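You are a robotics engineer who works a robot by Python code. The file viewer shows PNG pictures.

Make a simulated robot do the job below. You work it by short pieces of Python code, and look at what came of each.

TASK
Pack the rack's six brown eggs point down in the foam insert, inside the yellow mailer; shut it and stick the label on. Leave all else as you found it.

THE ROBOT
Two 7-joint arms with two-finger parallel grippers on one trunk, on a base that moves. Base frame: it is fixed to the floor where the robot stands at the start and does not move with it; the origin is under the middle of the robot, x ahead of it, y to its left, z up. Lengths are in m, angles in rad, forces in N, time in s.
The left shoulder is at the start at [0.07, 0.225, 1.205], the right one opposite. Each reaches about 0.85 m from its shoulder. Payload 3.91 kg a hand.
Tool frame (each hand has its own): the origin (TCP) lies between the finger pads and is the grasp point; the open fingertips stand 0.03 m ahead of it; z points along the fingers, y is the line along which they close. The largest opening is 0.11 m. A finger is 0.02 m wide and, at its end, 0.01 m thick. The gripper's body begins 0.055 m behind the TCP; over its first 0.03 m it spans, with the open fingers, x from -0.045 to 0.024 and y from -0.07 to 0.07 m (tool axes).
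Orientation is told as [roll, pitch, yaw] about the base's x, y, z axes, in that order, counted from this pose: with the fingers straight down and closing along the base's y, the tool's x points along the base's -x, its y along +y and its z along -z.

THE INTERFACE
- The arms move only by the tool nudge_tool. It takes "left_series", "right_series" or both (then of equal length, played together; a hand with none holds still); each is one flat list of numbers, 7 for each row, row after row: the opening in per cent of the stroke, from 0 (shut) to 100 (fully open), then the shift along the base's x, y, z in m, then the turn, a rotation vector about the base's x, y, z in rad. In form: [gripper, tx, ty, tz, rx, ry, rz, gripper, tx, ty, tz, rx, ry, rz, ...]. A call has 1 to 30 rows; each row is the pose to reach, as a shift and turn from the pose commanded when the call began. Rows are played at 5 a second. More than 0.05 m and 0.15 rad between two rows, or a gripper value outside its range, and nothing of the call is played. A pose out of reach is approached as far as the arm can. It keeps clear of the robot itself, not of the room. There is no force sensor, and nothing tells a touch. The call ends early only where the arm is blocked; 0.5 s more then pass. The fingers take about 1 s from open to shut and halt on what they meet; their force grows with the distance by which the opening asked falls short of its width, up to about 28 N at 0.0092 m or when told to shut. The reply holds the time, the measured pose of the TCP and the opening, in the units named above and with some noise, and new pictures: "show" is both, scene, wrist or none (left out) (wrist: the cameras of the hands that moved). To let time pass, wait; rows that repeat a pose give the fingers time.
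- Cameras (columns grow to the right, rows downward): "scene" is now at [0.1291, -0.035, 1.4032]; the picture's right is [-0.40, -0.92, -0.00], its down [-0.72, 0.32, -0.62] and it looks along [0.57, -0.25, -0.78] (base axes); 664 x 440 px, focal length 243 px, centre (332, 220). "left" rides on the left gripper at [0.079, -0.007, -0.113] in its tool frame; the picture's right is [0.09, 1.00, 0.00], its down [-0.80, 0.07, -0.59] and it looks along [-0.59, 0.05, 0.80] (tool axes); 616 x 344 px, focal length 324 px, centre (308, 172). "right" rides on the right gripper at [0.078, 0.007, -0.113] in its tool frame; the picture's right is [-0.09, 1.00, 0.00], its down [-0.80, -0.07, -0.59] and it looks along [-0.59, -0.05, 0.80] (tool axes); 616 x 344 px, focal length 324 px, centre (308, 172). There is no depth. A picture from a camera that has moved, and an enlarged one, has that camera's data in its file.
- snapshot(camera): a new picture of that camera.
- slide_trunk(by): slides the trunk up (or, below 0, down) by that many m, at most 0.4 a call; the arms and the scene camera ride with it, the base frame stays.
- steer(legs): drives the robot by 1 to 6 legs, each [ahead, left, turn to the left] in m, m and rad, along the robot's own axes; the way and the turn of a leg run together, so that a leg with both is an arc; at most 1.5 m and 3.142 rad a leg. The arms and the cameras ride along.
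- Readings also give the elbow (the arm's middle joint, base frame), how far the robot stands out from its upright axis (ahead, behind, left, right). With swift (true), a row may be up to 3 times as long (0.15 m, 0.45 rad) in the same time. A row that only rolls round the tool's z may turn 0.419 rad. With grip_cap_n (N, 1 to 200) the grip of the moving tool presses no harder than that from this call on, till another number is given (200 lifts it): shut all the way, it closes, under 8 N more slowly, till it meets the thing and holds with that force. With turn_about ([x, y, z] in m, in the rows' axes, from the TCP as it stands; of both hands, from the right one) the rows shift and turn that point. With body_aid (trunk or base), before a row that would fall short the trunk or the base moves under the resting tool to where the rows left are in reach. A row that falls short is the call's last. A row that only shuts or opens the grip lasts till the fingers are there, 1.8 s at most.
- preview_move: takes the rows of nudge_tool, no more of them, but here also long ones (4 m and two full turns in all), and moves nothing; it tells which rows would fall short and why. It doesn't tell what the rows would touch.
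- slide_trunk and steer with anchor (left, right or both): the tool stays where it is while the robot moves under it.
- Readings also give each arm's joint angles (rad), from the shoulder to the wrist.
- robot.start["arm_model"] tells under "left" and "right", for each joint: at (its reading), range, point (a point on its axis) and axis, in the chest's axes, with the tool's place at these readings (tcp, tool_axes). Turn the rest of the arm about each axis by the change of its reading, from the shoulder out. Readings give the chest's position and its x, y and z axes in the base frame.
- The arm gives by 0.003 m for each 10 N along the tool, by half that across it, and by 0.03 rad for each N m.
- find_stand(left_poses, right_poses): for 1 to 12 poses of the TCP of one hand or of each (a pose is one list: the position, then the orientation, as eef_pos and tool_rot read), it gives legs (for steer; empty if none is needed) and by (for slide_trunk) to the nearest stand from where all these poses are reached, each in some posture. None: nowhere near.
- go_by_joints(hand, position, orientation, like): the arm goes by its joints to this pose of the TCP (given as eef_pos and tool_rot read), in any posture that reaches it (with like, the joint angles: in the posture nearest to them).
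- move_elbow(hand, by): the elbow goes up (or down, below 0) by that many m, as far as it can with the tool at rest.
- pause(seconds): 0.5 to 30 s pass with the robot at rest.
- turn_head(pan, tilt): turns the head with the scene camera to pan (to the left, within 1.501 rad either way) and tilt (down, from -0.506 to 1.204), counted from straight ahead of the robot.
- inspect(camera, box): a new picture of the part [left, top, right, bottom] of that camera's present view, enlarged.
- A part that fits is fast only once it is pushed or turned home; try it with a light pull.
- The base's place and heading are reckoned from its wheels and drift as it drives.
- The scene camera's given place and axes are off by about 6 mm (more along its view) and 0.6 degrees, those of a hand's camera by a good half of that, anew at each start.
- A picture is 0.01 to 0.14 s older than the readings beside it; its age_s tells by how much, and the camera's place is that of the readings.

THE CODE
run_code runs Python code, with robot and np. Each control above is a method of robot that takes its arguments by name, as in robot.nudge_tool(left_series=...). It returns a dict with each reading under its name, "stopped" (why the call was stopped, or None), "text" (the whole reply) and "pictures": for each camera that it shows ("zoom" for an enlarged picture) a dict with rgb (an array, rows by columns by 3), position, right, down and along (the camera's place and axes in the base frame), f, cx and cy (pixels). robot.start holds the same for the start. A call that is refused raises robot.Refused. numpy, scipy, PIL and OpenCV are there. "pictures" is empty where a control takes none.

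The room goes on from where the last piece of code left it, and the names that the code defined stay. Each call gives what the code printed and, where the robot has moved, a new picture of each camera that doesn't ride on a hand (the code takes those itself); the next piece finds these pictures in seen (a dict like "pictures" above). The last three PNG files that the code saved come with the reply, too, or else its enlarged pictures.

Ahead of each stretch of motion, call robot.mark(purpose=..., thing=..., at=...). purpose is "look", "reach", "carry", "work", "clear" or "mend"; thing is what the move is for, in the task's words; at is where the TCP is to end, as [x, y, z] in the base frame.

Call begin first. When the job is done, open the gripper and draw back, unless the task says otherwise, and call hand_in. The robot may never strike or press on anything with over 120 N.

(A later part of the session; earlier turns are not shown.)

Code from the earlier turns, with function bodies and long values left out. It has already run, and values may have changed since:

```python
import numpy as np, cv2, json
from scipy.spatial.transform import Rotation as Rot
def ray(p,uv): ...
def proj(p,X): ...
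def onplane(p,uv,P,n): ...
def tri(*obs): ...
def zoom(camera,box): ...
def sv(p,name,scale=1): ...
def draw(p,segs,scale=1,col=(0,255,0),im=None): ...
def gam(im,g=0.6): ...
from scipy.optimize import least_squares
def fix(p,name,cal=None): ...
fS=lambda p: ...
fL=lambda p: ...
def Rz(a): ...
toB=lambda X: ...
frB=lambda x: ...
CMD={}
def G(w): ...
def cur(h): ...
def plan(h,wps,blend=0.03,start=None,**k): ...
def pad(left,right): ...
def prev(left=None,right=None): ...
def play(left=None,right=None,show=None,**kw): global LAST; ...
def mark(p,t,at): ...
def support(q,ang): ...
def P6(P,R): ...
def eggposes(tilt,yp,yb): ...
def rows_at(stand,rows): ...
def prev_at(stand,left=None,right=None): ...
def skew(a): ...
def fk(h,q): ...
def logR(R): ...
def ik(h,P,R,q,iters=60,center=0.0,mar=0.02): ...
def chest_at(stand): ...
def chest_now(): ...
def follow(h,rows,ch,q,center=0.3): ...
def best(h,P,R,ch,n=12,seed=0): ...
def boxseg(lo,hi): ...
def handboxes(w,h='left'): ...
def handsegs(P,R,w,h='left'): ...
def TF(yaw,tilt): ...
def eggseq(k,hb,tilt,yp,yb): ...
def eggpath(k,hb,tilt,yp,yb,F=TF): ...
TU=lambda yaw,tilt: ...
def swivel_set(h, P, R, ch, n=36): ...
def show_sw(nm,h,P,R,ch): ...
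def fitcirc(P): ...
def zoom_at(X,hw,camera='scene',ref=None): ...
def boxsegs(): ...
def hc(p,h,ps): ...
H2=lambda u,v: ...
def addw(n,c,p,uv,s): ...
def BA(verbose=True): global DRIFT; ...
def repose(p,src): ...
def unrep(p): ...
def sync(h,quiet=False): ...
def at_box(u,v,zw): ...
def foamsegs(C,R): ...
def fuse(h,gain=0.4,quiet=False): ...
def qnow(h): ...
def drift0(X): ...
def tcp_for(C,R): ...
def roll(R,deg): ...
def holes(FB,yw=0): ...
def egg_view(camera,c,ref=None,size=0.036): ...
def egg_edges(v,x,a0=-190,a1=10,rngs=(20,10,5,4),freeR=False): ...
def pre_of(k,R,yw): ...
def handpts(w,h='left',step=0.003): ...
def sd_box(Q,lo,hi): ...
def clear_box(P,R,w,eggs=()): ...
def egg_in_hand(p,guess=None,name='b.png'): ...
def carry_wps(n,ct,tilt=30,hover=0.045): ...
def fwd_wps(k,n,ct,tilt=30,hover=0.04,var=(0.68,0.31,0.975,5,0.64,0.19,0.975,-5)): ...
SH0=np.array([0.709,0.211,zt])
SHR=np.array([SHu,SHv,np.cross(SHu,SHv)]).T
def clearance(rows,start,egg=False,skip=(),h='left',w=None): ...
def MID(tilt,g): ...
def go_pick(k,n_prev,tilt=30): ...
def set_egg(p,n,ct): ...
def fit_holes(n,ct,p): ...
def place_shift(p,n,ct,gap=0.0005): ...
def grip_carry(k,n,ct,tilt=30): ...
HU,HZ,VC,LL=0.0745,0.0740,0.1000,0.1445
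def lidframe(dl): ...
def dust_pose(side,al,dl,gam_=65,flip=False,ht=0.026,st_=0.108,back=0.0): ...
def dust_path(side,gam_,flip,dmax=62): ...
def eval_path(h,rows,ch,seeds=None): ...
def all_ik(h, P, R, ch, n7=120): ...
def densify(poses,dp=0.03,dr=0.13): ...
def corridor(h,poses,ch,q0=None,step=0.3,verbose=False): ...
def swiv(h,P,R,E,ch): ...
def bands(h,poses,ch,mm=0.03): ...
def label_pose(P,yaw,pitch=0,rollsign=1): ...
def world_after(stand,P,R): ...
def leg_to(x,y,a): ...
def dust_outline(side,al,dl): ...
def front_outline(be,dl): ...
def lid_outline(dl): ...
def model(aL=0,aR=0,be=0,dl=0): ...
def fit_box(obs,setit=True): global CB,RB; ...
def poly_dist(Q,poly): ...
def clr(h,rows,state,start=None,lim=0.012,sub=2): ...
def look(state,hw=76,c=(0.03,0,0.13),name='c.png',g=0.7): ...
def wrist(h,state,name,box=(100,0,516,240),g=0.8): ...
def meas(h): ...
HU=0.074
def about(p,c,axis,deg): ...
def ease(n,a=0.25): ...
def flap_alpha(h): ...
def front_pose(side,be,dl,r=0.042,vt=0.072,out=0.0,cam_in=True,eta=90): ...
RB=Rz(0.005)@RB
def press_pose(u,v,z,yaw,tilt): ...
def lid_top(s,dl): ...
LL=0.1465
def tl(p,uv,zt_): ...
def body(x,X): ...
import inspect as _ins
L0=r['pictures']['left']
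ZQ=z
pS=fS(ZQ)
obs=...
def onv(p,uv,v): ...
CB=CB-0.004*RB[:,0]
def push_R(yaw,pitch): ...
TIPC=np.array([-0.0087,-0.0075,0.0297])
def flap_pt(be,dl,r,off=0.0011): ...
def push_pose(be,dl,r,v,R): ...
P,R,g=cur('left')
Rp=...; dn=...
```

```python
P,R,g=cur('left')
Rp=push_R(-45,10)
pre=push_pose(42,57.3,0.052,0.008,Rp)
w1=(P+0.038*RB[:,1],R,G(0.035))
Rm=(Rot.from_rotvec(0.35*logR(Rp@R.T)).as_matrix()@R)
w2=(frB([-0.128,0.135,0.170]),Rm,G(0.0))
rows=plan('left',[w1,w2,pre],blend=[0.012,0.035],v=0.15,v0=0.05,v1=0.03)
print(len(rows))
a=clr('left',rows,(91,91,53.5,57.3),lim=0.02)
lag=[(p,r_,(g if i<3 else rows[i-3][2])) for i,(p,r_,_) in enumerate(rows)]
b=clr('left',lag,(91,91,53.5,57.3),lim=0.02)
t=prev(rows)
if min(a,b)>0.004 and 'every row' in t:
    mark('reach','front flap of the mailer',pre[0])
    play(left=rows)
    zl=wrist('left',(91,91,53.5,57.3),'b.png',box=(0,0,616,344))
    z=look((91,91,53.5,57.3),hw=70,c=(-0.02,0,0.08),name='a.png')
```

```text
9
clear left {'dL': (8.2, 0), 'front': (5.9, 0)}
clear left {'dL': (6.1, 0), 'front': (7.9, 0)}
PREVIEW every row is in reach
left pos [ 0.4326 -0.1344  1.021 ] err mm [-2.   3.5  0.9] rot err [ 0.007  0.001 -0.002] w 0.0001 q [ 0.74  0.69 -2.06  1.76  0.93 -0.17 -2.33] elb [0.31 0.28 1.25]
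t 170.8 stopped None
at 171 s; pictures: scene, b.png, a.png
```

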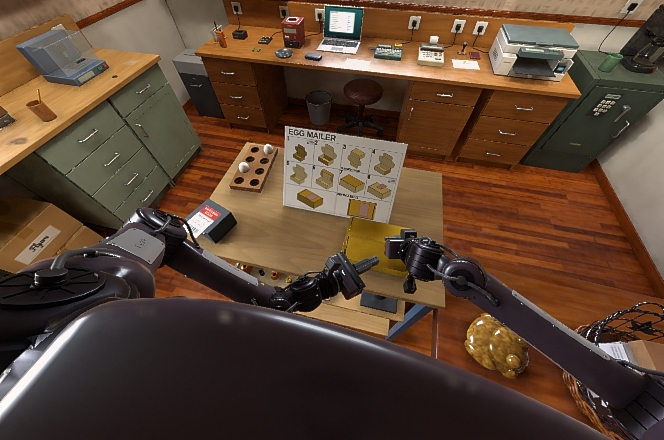

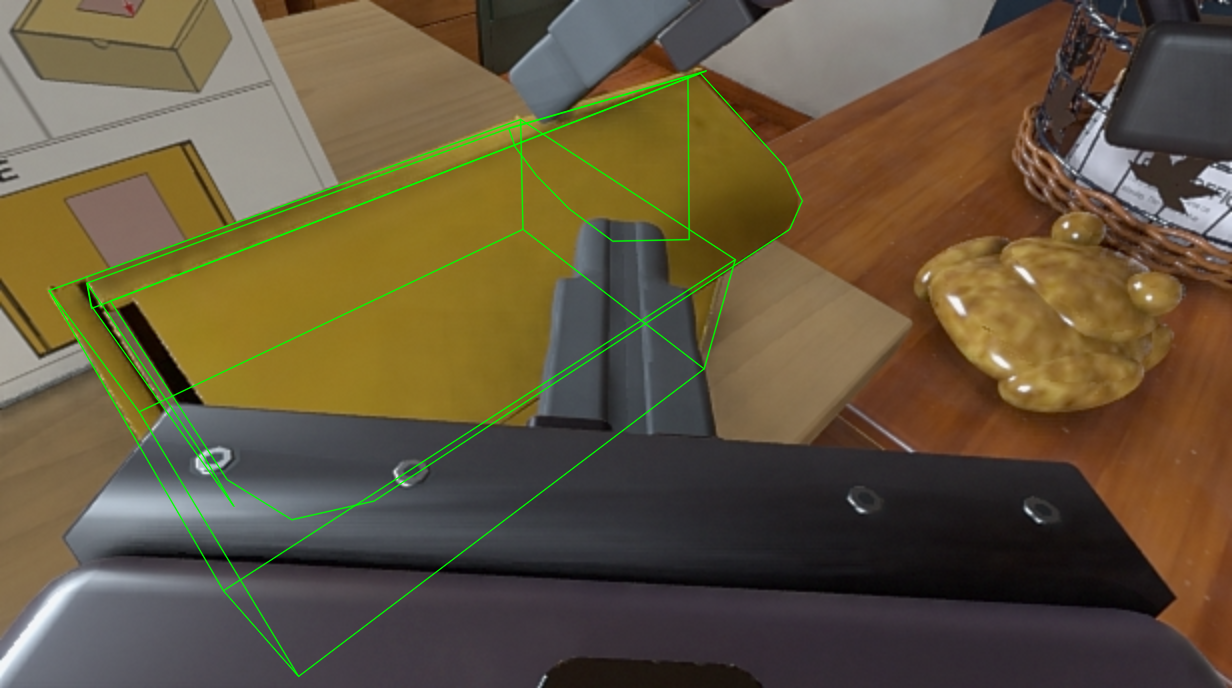

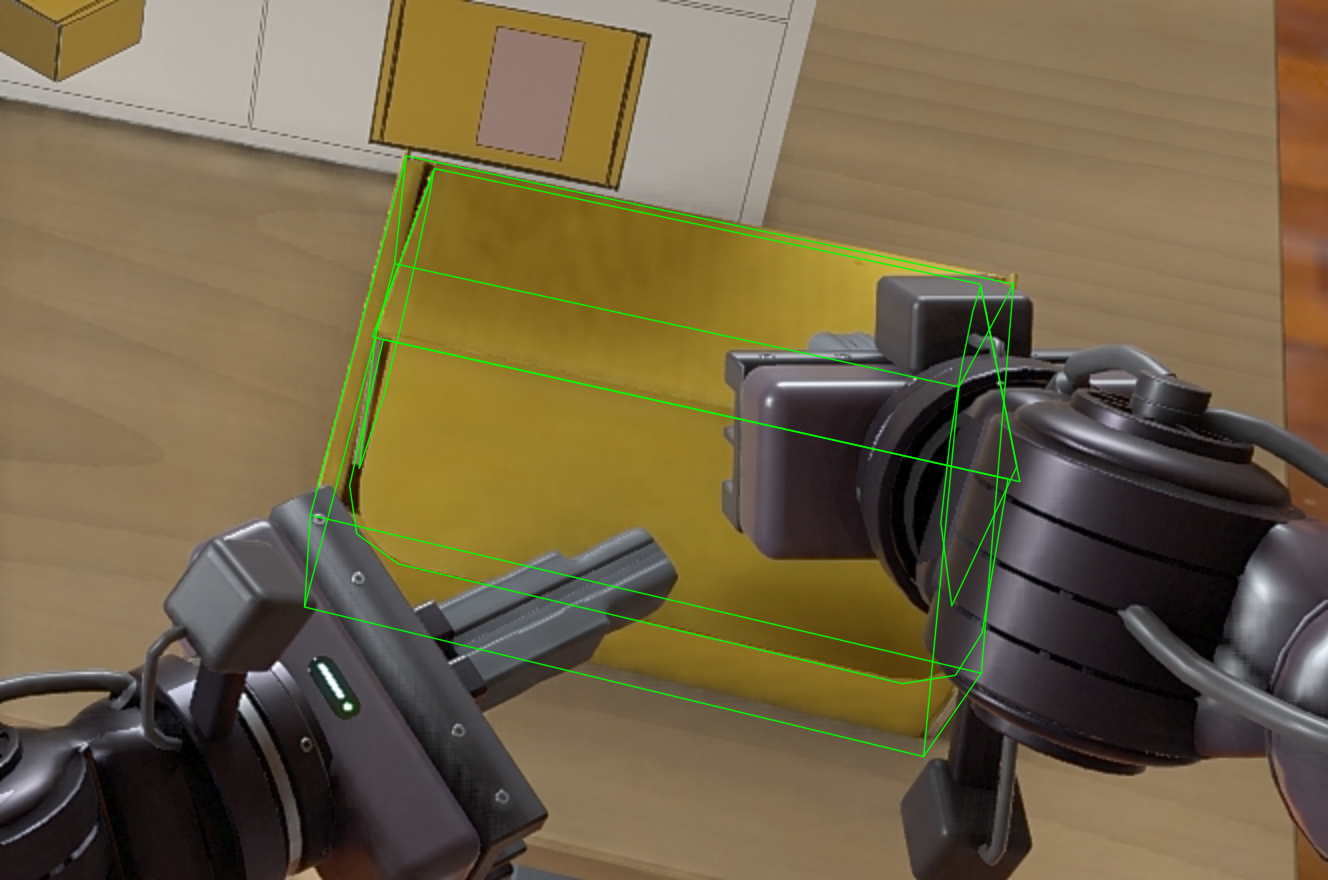

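```python
fuse('left',0.4)
bs=42+(106-42)*ease(12)
sweep=[push_pose(b,57.3,0.052-0.002*(b-42)/64,0.008,Rp) for b in bs]
mark('work','front flap of the mailer',sweep[-1][0])
play(left=sweep)
P,R=meas('left');print('left corner',toB(P+R@TIPC).round(4),'want',flap_pt(106,57.3,0.05).round(4))
zl=wrist('left',(91,91,106,57.3),'b.png',box=(0,0,450,251))
z=look((91,91,106,57.3),hw=70,c=(-0.02,0,0.08),name='a.png')
zr=wrist('right',(91,91,106,57.3),'c.png',box=(100,0,616,288))
```

```text
fuse left cam [-1.7  0.3  0. ] read [-2.   3.5  0.9] [ 0.006  0.002 -0.002]
left pos [ 0.4705 -0.1407  0.9805] err mm [-0.1  0.7  0.7] rot err [ 0.009  0.004 -0.002] w 0.0001 q [ 0.72  0.6  -2.01  1.52  0.88 -0.09 -2.2 ] elb [0.31 0.26 1.23]
t 173.5 stopped None
left corner [-0.0643  0.0081  0.1044] want [-0.0647  0.      0.1056]
at 174 s; pictures: scene, b.png, a.png, c.png
```

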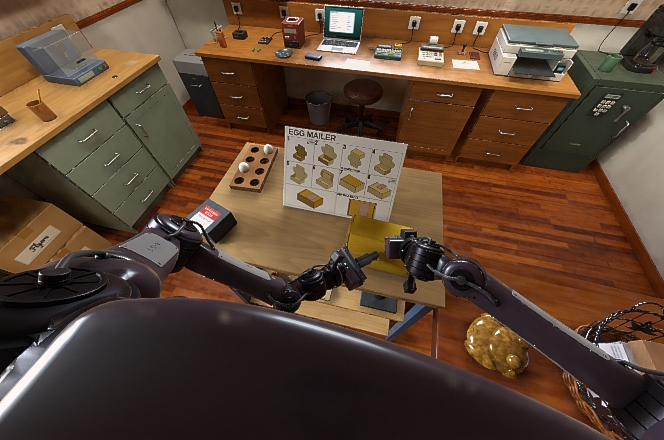

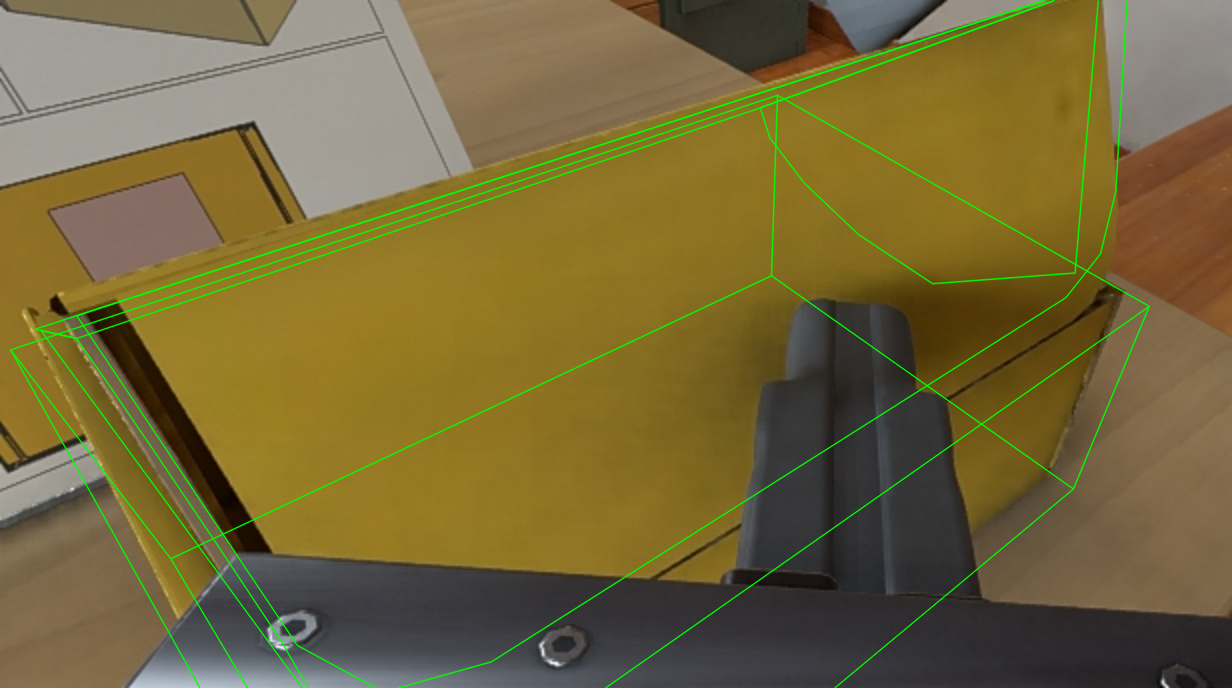

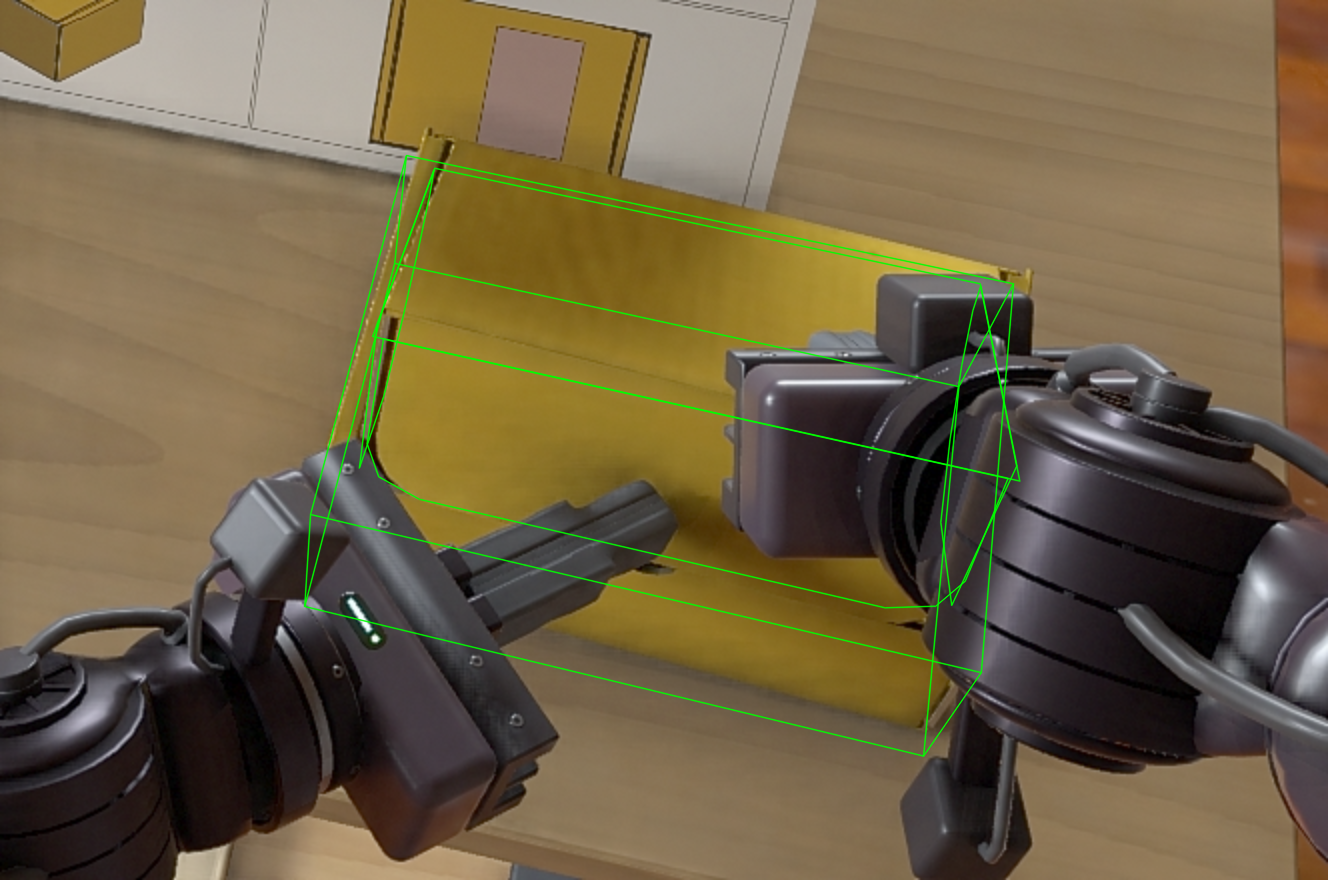

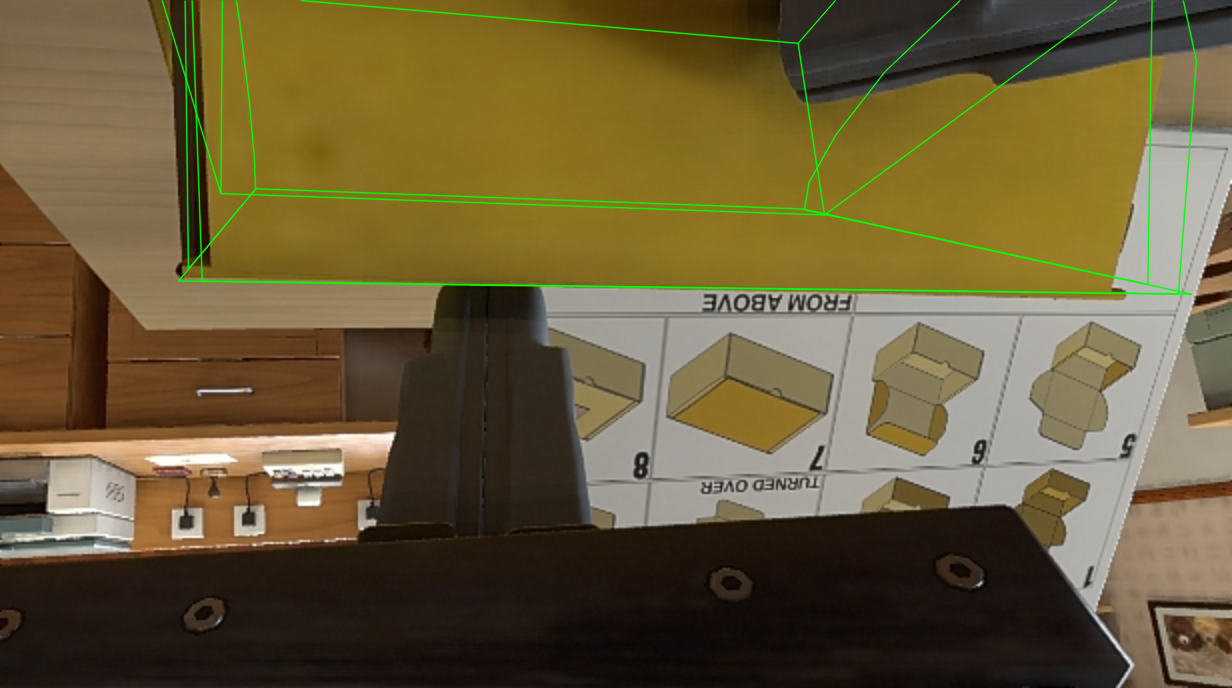

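```python
ZL1,ZS1,ZR1=zl,z,zr
z2=zoom('left',[320,70,440,190]);z2=fix(z2,'left');print(z2['rgb'].shape);sv(cv2.resize(gam(z2['rgb'],0.7),None,fx=2,fy=2),'b.png');ZL2=z2
z3=zoom_at(frB([-0.065,-0.03,0.075]),28);sv(cv2.resize(gam(z3['rgb'],0.7),None,fx=2,fy=2),'a.png');ZS2_=fS(z3)
```

```text
(344, 616, 3)
at 174 s; pictures: b.png, a.png
```

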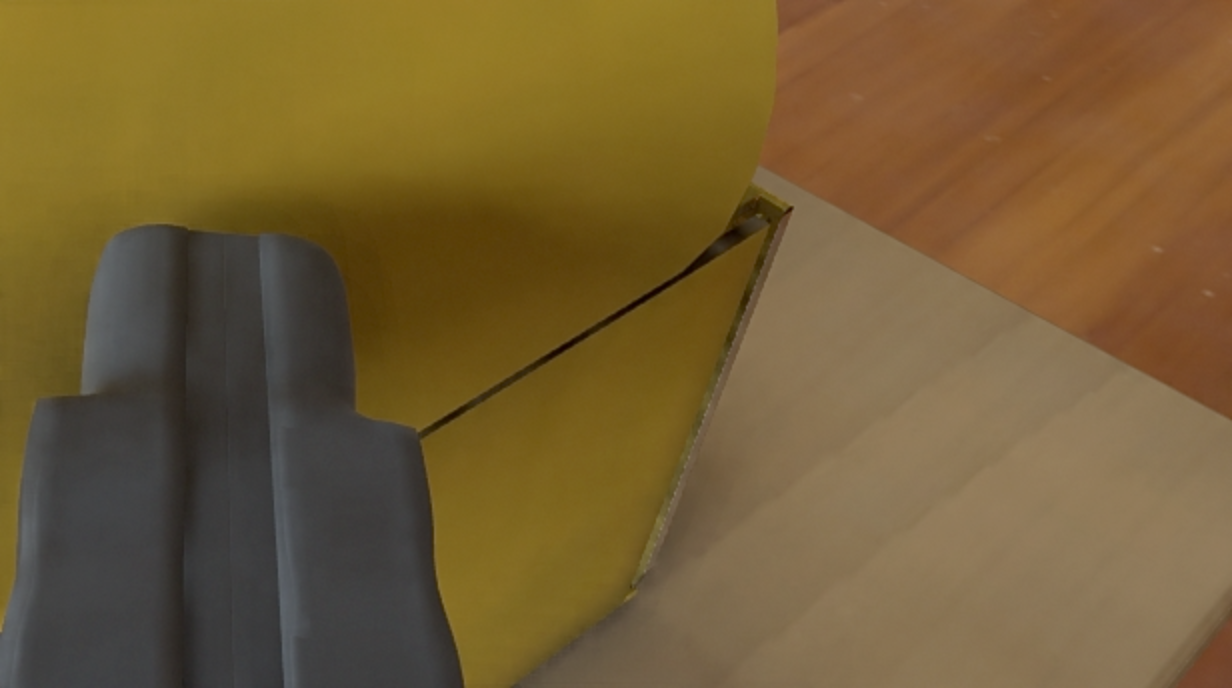

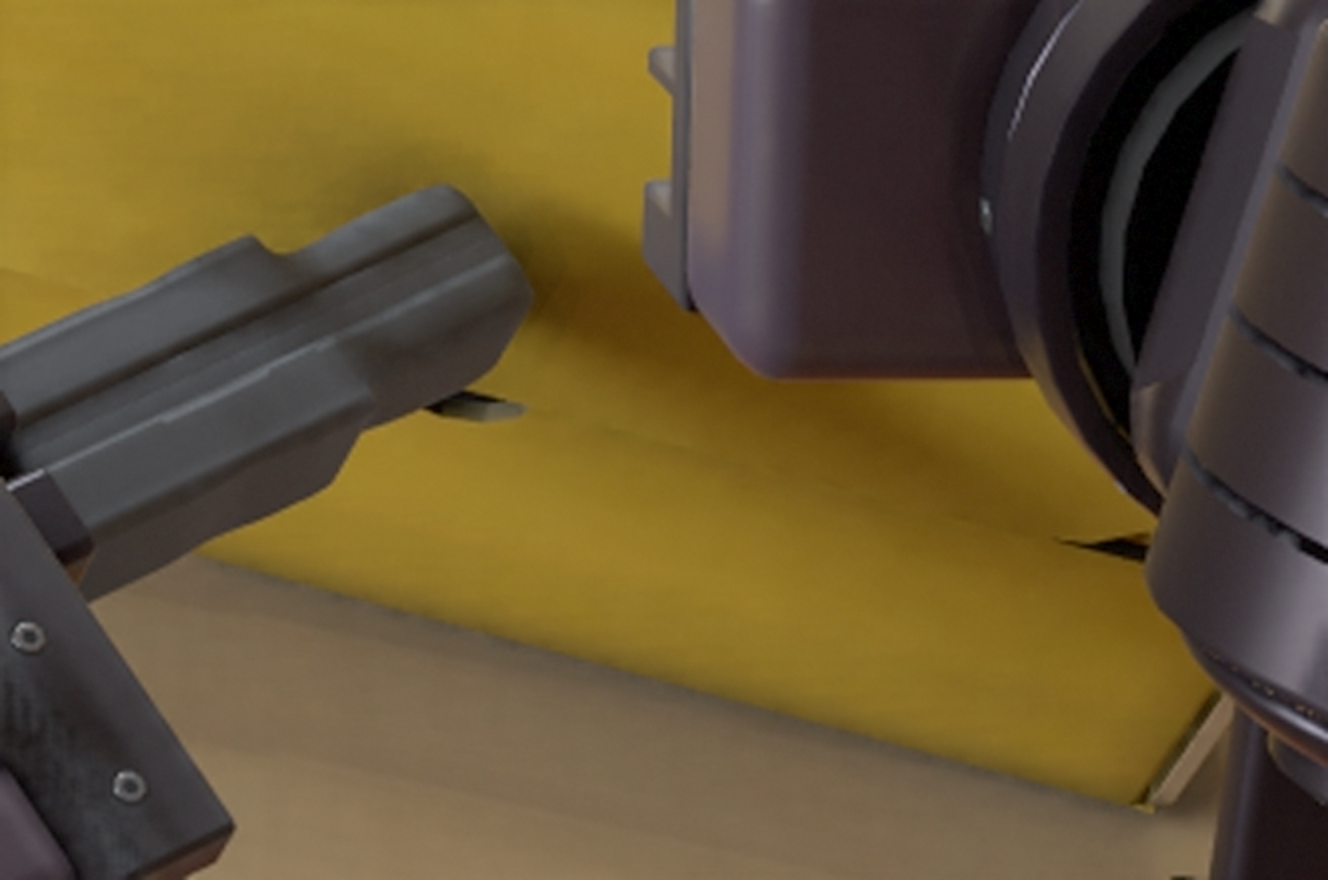

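```python
def fit_all(pts,lines,x0,setit=True,bias=0.004):
    # pts: (pic,uv,fn(be,dl)->box pt,isscene); lines: (pic,uv,fn(be,dl)->(A,B),isscene)
    global CB,RB
    def f(x):
        R=Rz(x[2])@RB;c=CB+[x[0],x[1],0];o=[]
        for p,uv,fn,sc in pts:
            X=c+R@(np.array(fn(x[3],x[4]))+[x[5]*sc,x[6]*sc,0]);o+=list((proj(p,X)-uv)/p['f']*np.linalg.norm(X-p['position'])/0.001)
        for p,uv,fn,sc in lines:
            A,B=[c+R@(np.array(q)+[x[5]*sc,x[6]*sc,0]) for q in fn(x[3],x[4])];oo,d=ray(p,uv);n=np.cross(d,B-A);n/=np.linalg.norm(n);o.append(n@(A-oo)/0.001)
        return np.array(o+[(x[5]-bias)/0.002,x[6]/0.002,(x[3]-x0[0])/50,(x[4]-x0[1])/50])
    s=least_squares(f,[0,0,0,x0[0],x0[1],bias,0],x_scale=[.001,.001,.01,1,1,.001,.001],loss='soft_l1')
    print('fit',s.x.round(4),'res',f(s.x).round(1))
    if setit:CB=CB+[s.x[0],s.x[1],0];RB=Rz(s.x[2])@RB
    return s.x[3],s.x[4]
C=lambda *p:(lambda be,dl:p)
cre_=lambda v:(lambda be,dl:lid_top(LL,dl)+[0,v,0])
creL=lambda be,dl:(lid_top(LL,dl)+[0,.1,0],lid_top(LL,dl)-[0,.1,0])
tipL=lambda be,dl:(flap_pt(be,dl,0.0665)+[0,.07,0],flap_pt(be,dl,0.0665)-[0,.07,0])
pts=[(ZL1,H2(24,312),C(0.0763,0.1113,0.075),0),(ZL2,H2(793,208),C(-0.0763,-0.1113,0.075),0),(ZL2,H2(645,580),C(-0.0763,-0.1113,0.002),0),
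(ZL1,H2(57,295),cre_(0.1005),0),(ZR1,H2(178,268),cre_(-0.1005),0),(ZR1,H2(1125,295),cre_(0.1005),0),
(ZS1,H2(424,131),C(0.0763,0.1113,0.075),1),(ZS1,H2(1032,272),C(0.0763,-0.1113,0.075),1),(ZS2_,H2(1155,808),C(-0.0763,-0.1113,0.0),1),(ZS1,H2(384,311),cre_(0.1005),1)]
lines=[(ZL2,H2(550,351),tipL,0),(ZL1,H2(690,555),tipL,0),(ZS2_,H2(480,398),tipL,1),(ZS2_,H2(1060,540),tipL,1),(ZL1,H2(600,130),creL,0),(ZL1,H2(1000,12),creL,0),(ZR1,H2(600,286),creL,0)]
be,dl=fit_all(pts,lines,(95,60))
print(CB,np.degrees(np.arctan2(RB[1,0],RB[0,0])),'tip',flap_pt(be,dl,0.0665).round(4))
P,R=meas('left');c=toB(P+R@TIPC);print('left corner',c.round(4),'flap',flap_pt(be,dl,0.05).round(4),flap_pt(be,dl,0.045).round(4))
P,R=meas('right');c=toB(P+R@np.array([0.0087,0,0.0297]));print('right tip',c.round(4),'delta at tip',np.degrees(np.arctan2(HU-c[0],c[2]-HZ)),'s',np.hypot(HU-c[0],c[2]-HZ))
sv(draw(ZL1,model(91,91,be,dl),scale=2,im=cv2.resize(gam(ZL1['rgb'],0.8),None,fx=2,fy=2)),'b.png')
sv(draw(ZS1,model(91,91,be,dl),scale=2,im=cv2.resize(gam(ZS1['rgb'],0.8),None,fx=2,fy=2)),'a.png')
print('sheet',SH0,toB(SH0), toB(SH0+SHR@np.array([0,-0.435,0])))
```

```text
fit [ 1.09000e-02 -4.80000e-03 -2.39000e-02  9.20569e+01  5.95320e+01
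  8.00000e-04  1.00000e-03] res [-0.3 -0.8  0.5 -0.6  1.2 -0.2 -1.5  0.5 -1.9  0.9  0.6  0.1  1.  -1.5
 -1.5 -2.7  0.9  1.  -0.1  0.1 -0.4 -0.1 -0.1  0.7  0.3 -0.   0.5 -1.6
  0.5 -0.1 -0. ]
[ 0.56847358 -0.17699148  0.8605    ] -6.894862077125713 tip [-0.0849  0.      0.0903]
left corner [-0.0758  0.01    0.1044] flap [-0.077   0.      0.1048] [-0.0746  0.      0.1092]
right tip [-0.0362 -0.0425  0.1437] delta at tip 57.69150588790645 s 0.1303385884320412
sheet [0.709  0.211  0.8605] [0.09293262 0.40205546 0.        ] [ 0.11736633 -0.03223987  0.00394504]
at 174 s; pictures: b.png, a.png
```

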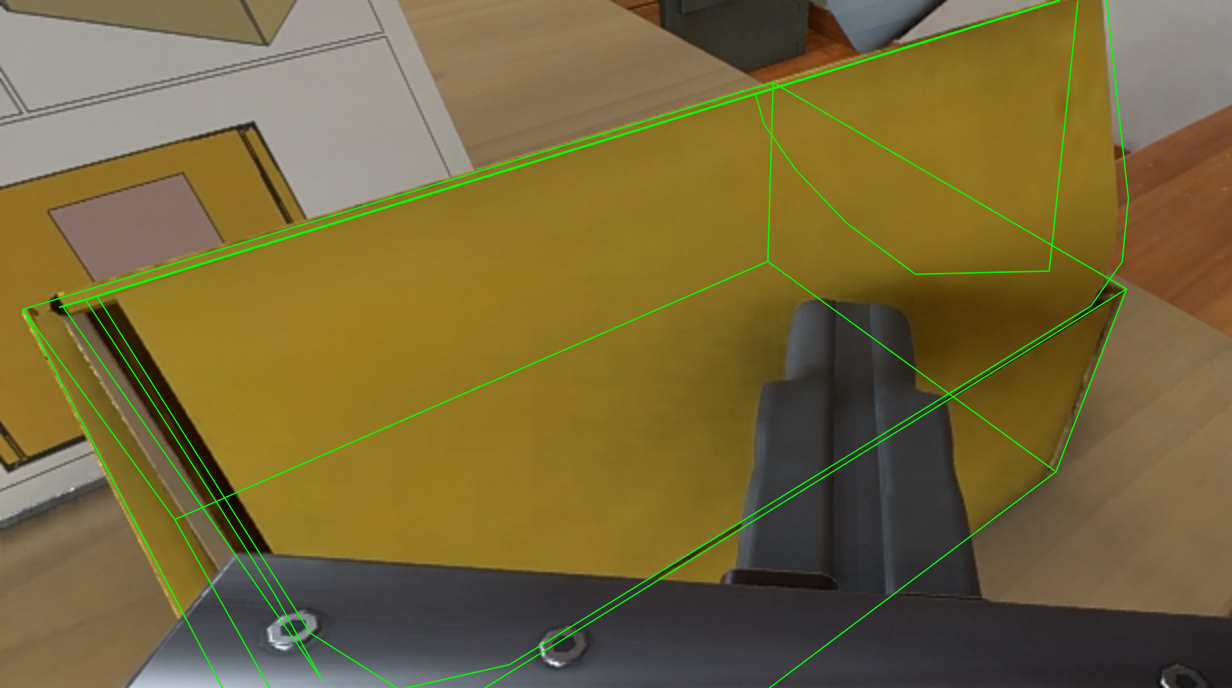

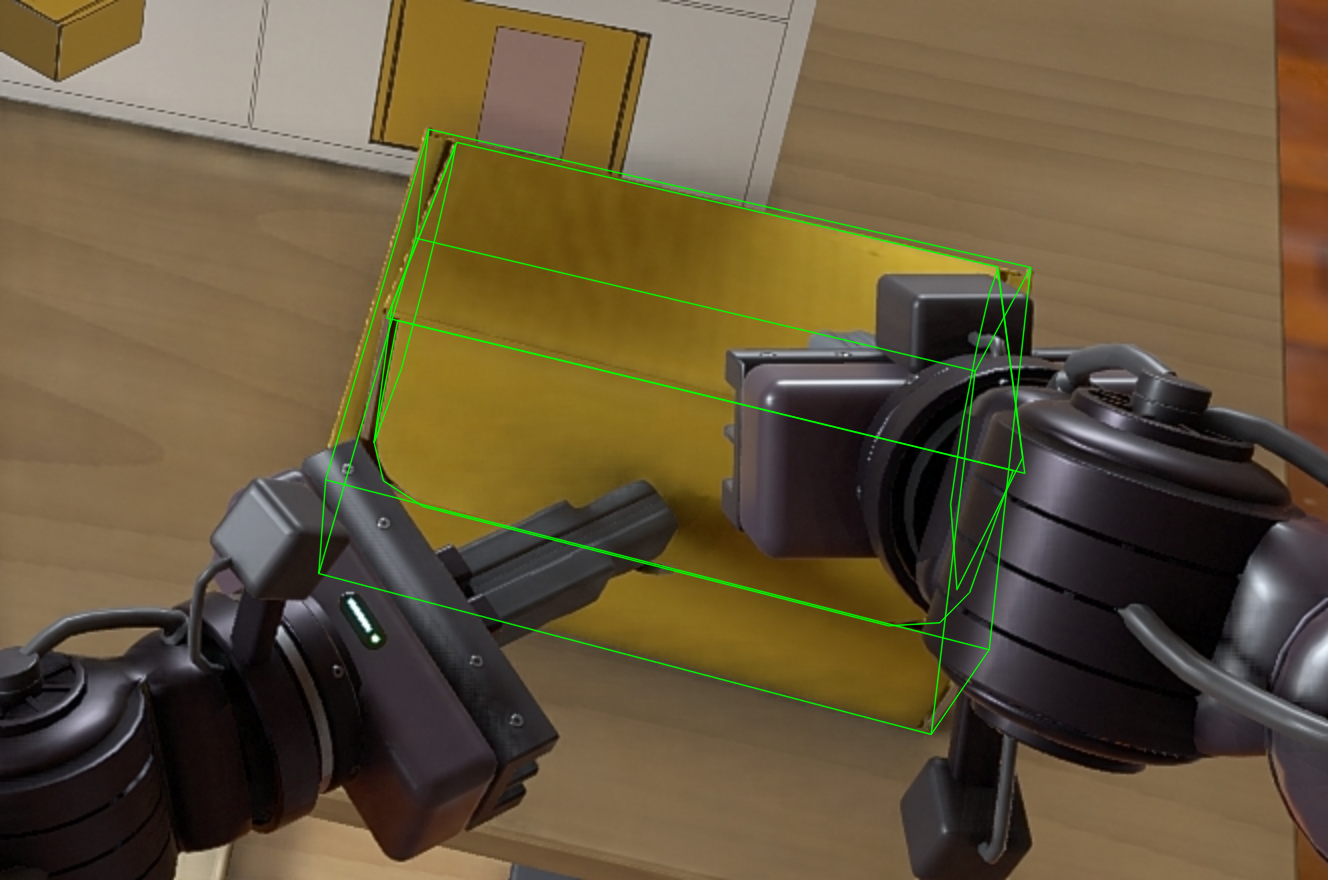

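```python
PL,RL,_=cur('left');PR,RR,_=cur('right')
es,en=lidframe(60)
dR=RB@(0.0042*en)
c0=toB(PL+RL@TIPC);print(c0.round(4))
tgt=flap_pt(107,60.3,0.0465)+[0,c0[1],0];print(tgt.round(4))
dL=RB@(tgt-c0)
fl=[0,0,0.2,0.5,0.8,1.0];fr=[0.5,0.9,1,1.05,1.1,1.15]
L=[(PL+f*dL,RL,0) for f in fl];Rr=[(PR+f*dR,RR,0) for f in fr]
mark('work','front flap of the mailer',L[-1][0])
play(left=L,right=Rr)
ZL1=wrist('left',(91,91,107,60.3),'b.png',box=(0,0,450,251))
ZS1=look((91,91,107,60.3),hw=70,c=(-0.02,0,0.08),name='a.png')
ZR1=wrist('right',(91,91,107,60.3),'c.png',box=(100,0,616,288))
```

```text
[-0.0762  0.0099  0.1056]
[-0.0646  0.0099  0.1015]
left pos [ 0.4823 -0.1416  0.9757] err mm [0.1 1.2 0. ] rot err [ 0.013  0.009 -0.005] w 0.0001 q [ 0.72  0.59 -2.    1.48  0.86 -0.08 -2.17] elb [0.31 0.26 1.24]
right pos [ 0.512  -0.2156  1.0288] err mm [1.3 0.4 2.8] rot err [ 0.005 -0.008 -0.003] w 0.0 q [ 0.56  0.73 -1.2   1.89 -0.24 -0.94  1.28] elb [ 0.17 -0.52  1.24]
t 175.2 stopped None
at 175 s; pictures: scene, b.png, a.png, c.png
```

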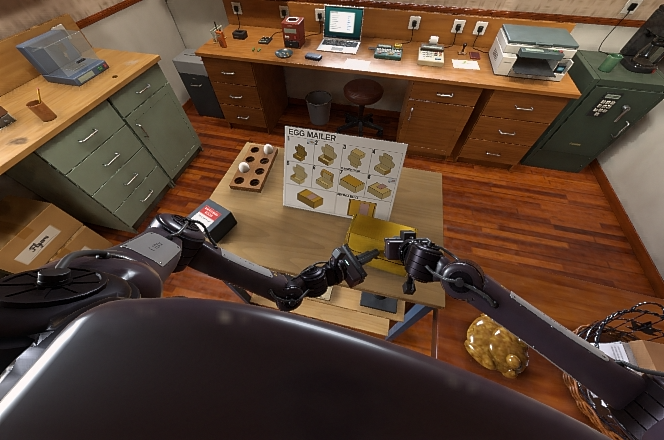

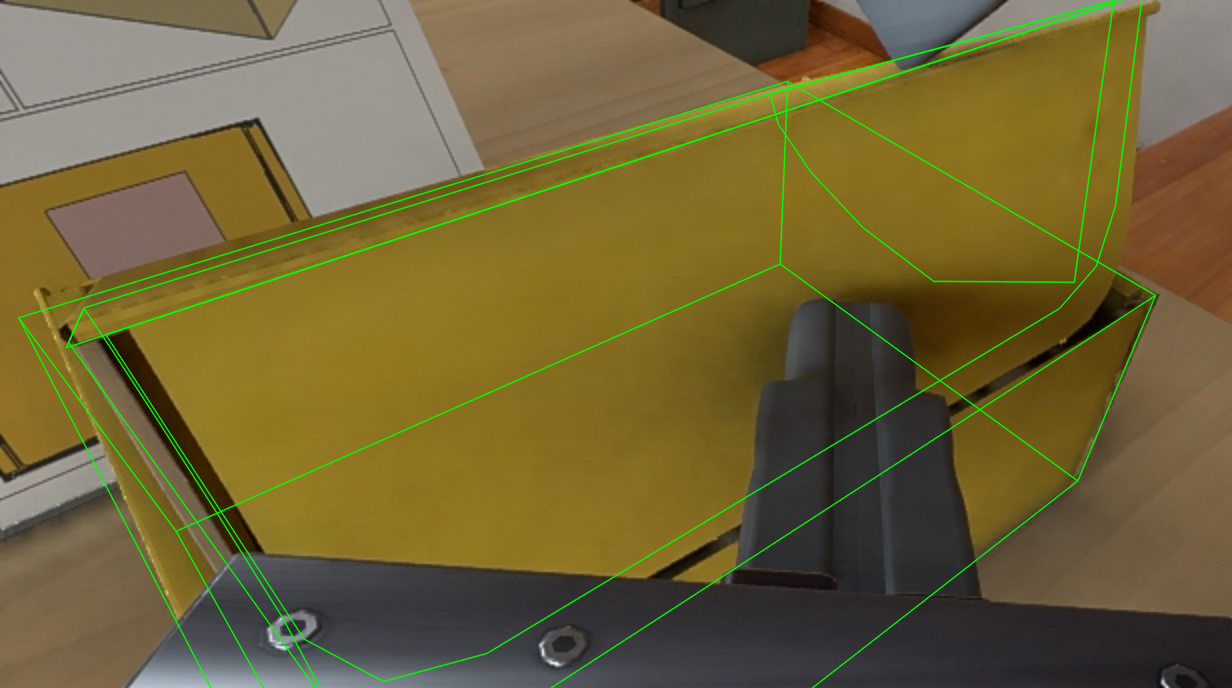

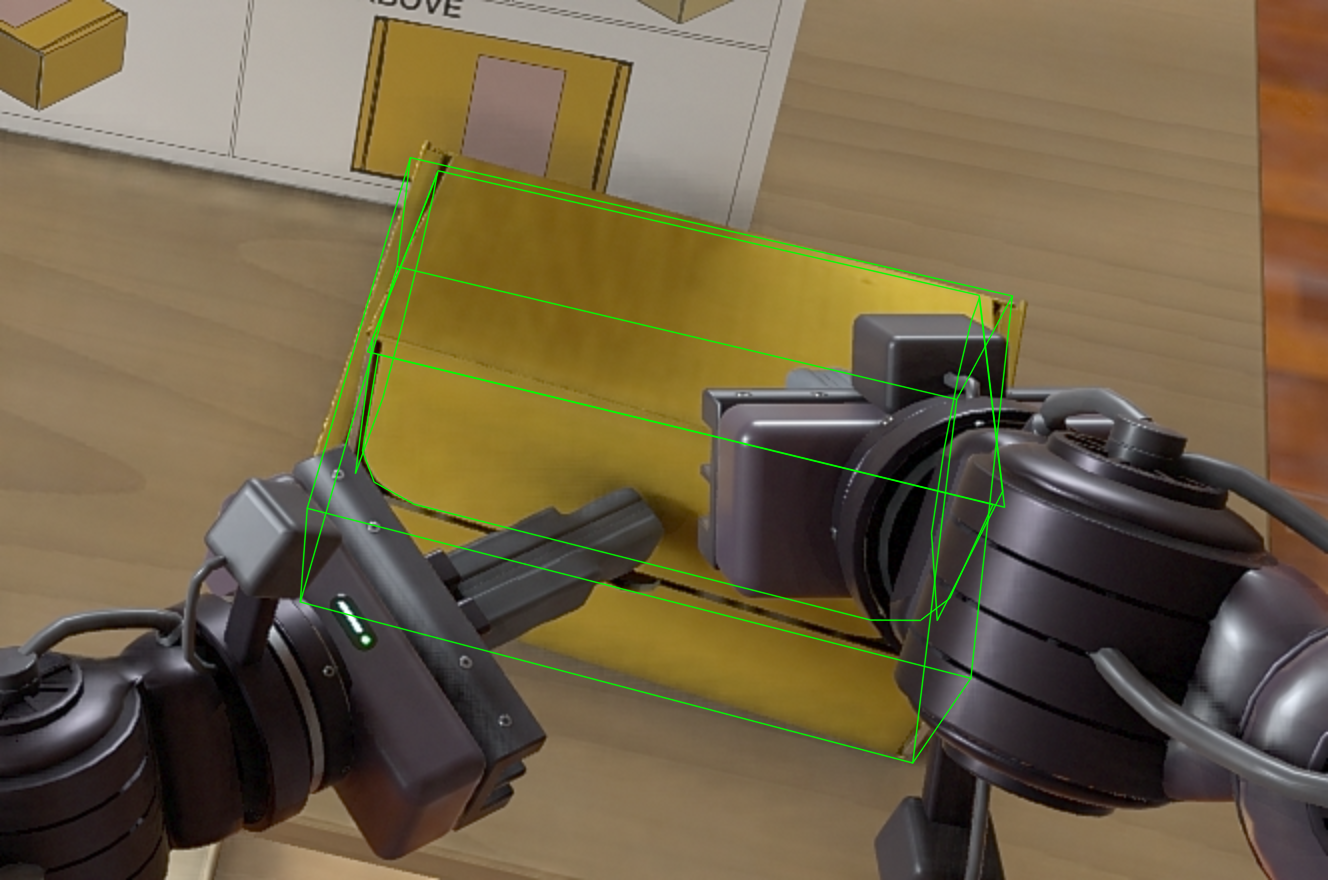

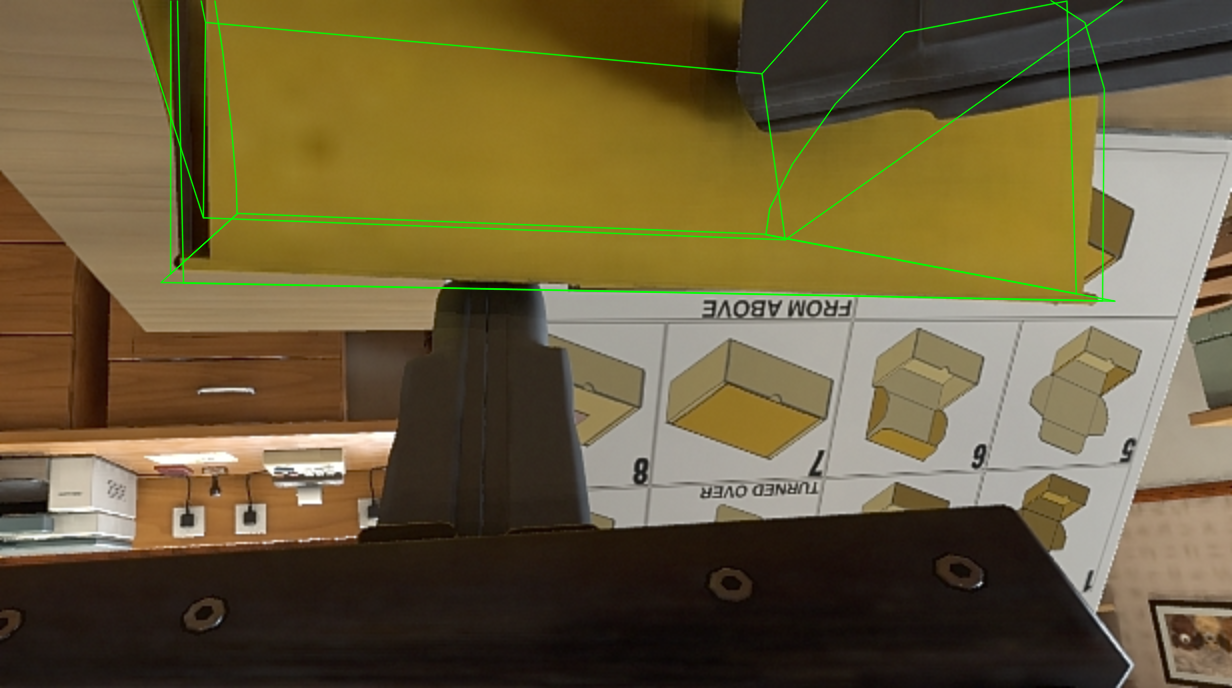

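```python
z2=zoom('left',[320,90,440,190]);z2=fix(z2,'left');sv(cv2.resize(gam(z2['rgb'],0.6),None,fx=2,fy=2),'b.png');ZL2=z2
z3=zoom_at(frB([-0.07,-0.055,0.06]),28);sv(cv2.resize(gam(z3['rgb'],0.6),None,fx=2,fy=2),'a.png');ZS2_=fS(z3)
z4=zoom_at(frB([-0.05,0.07,0.10]),28);sv(cv2.resize(gam(z4['rgb'],0.6),None,fx=2,fy=2),'c.png');ZS3_=fS(z4)
```

```text
at 175 s; pictures: b.png, a.png, c.png
```

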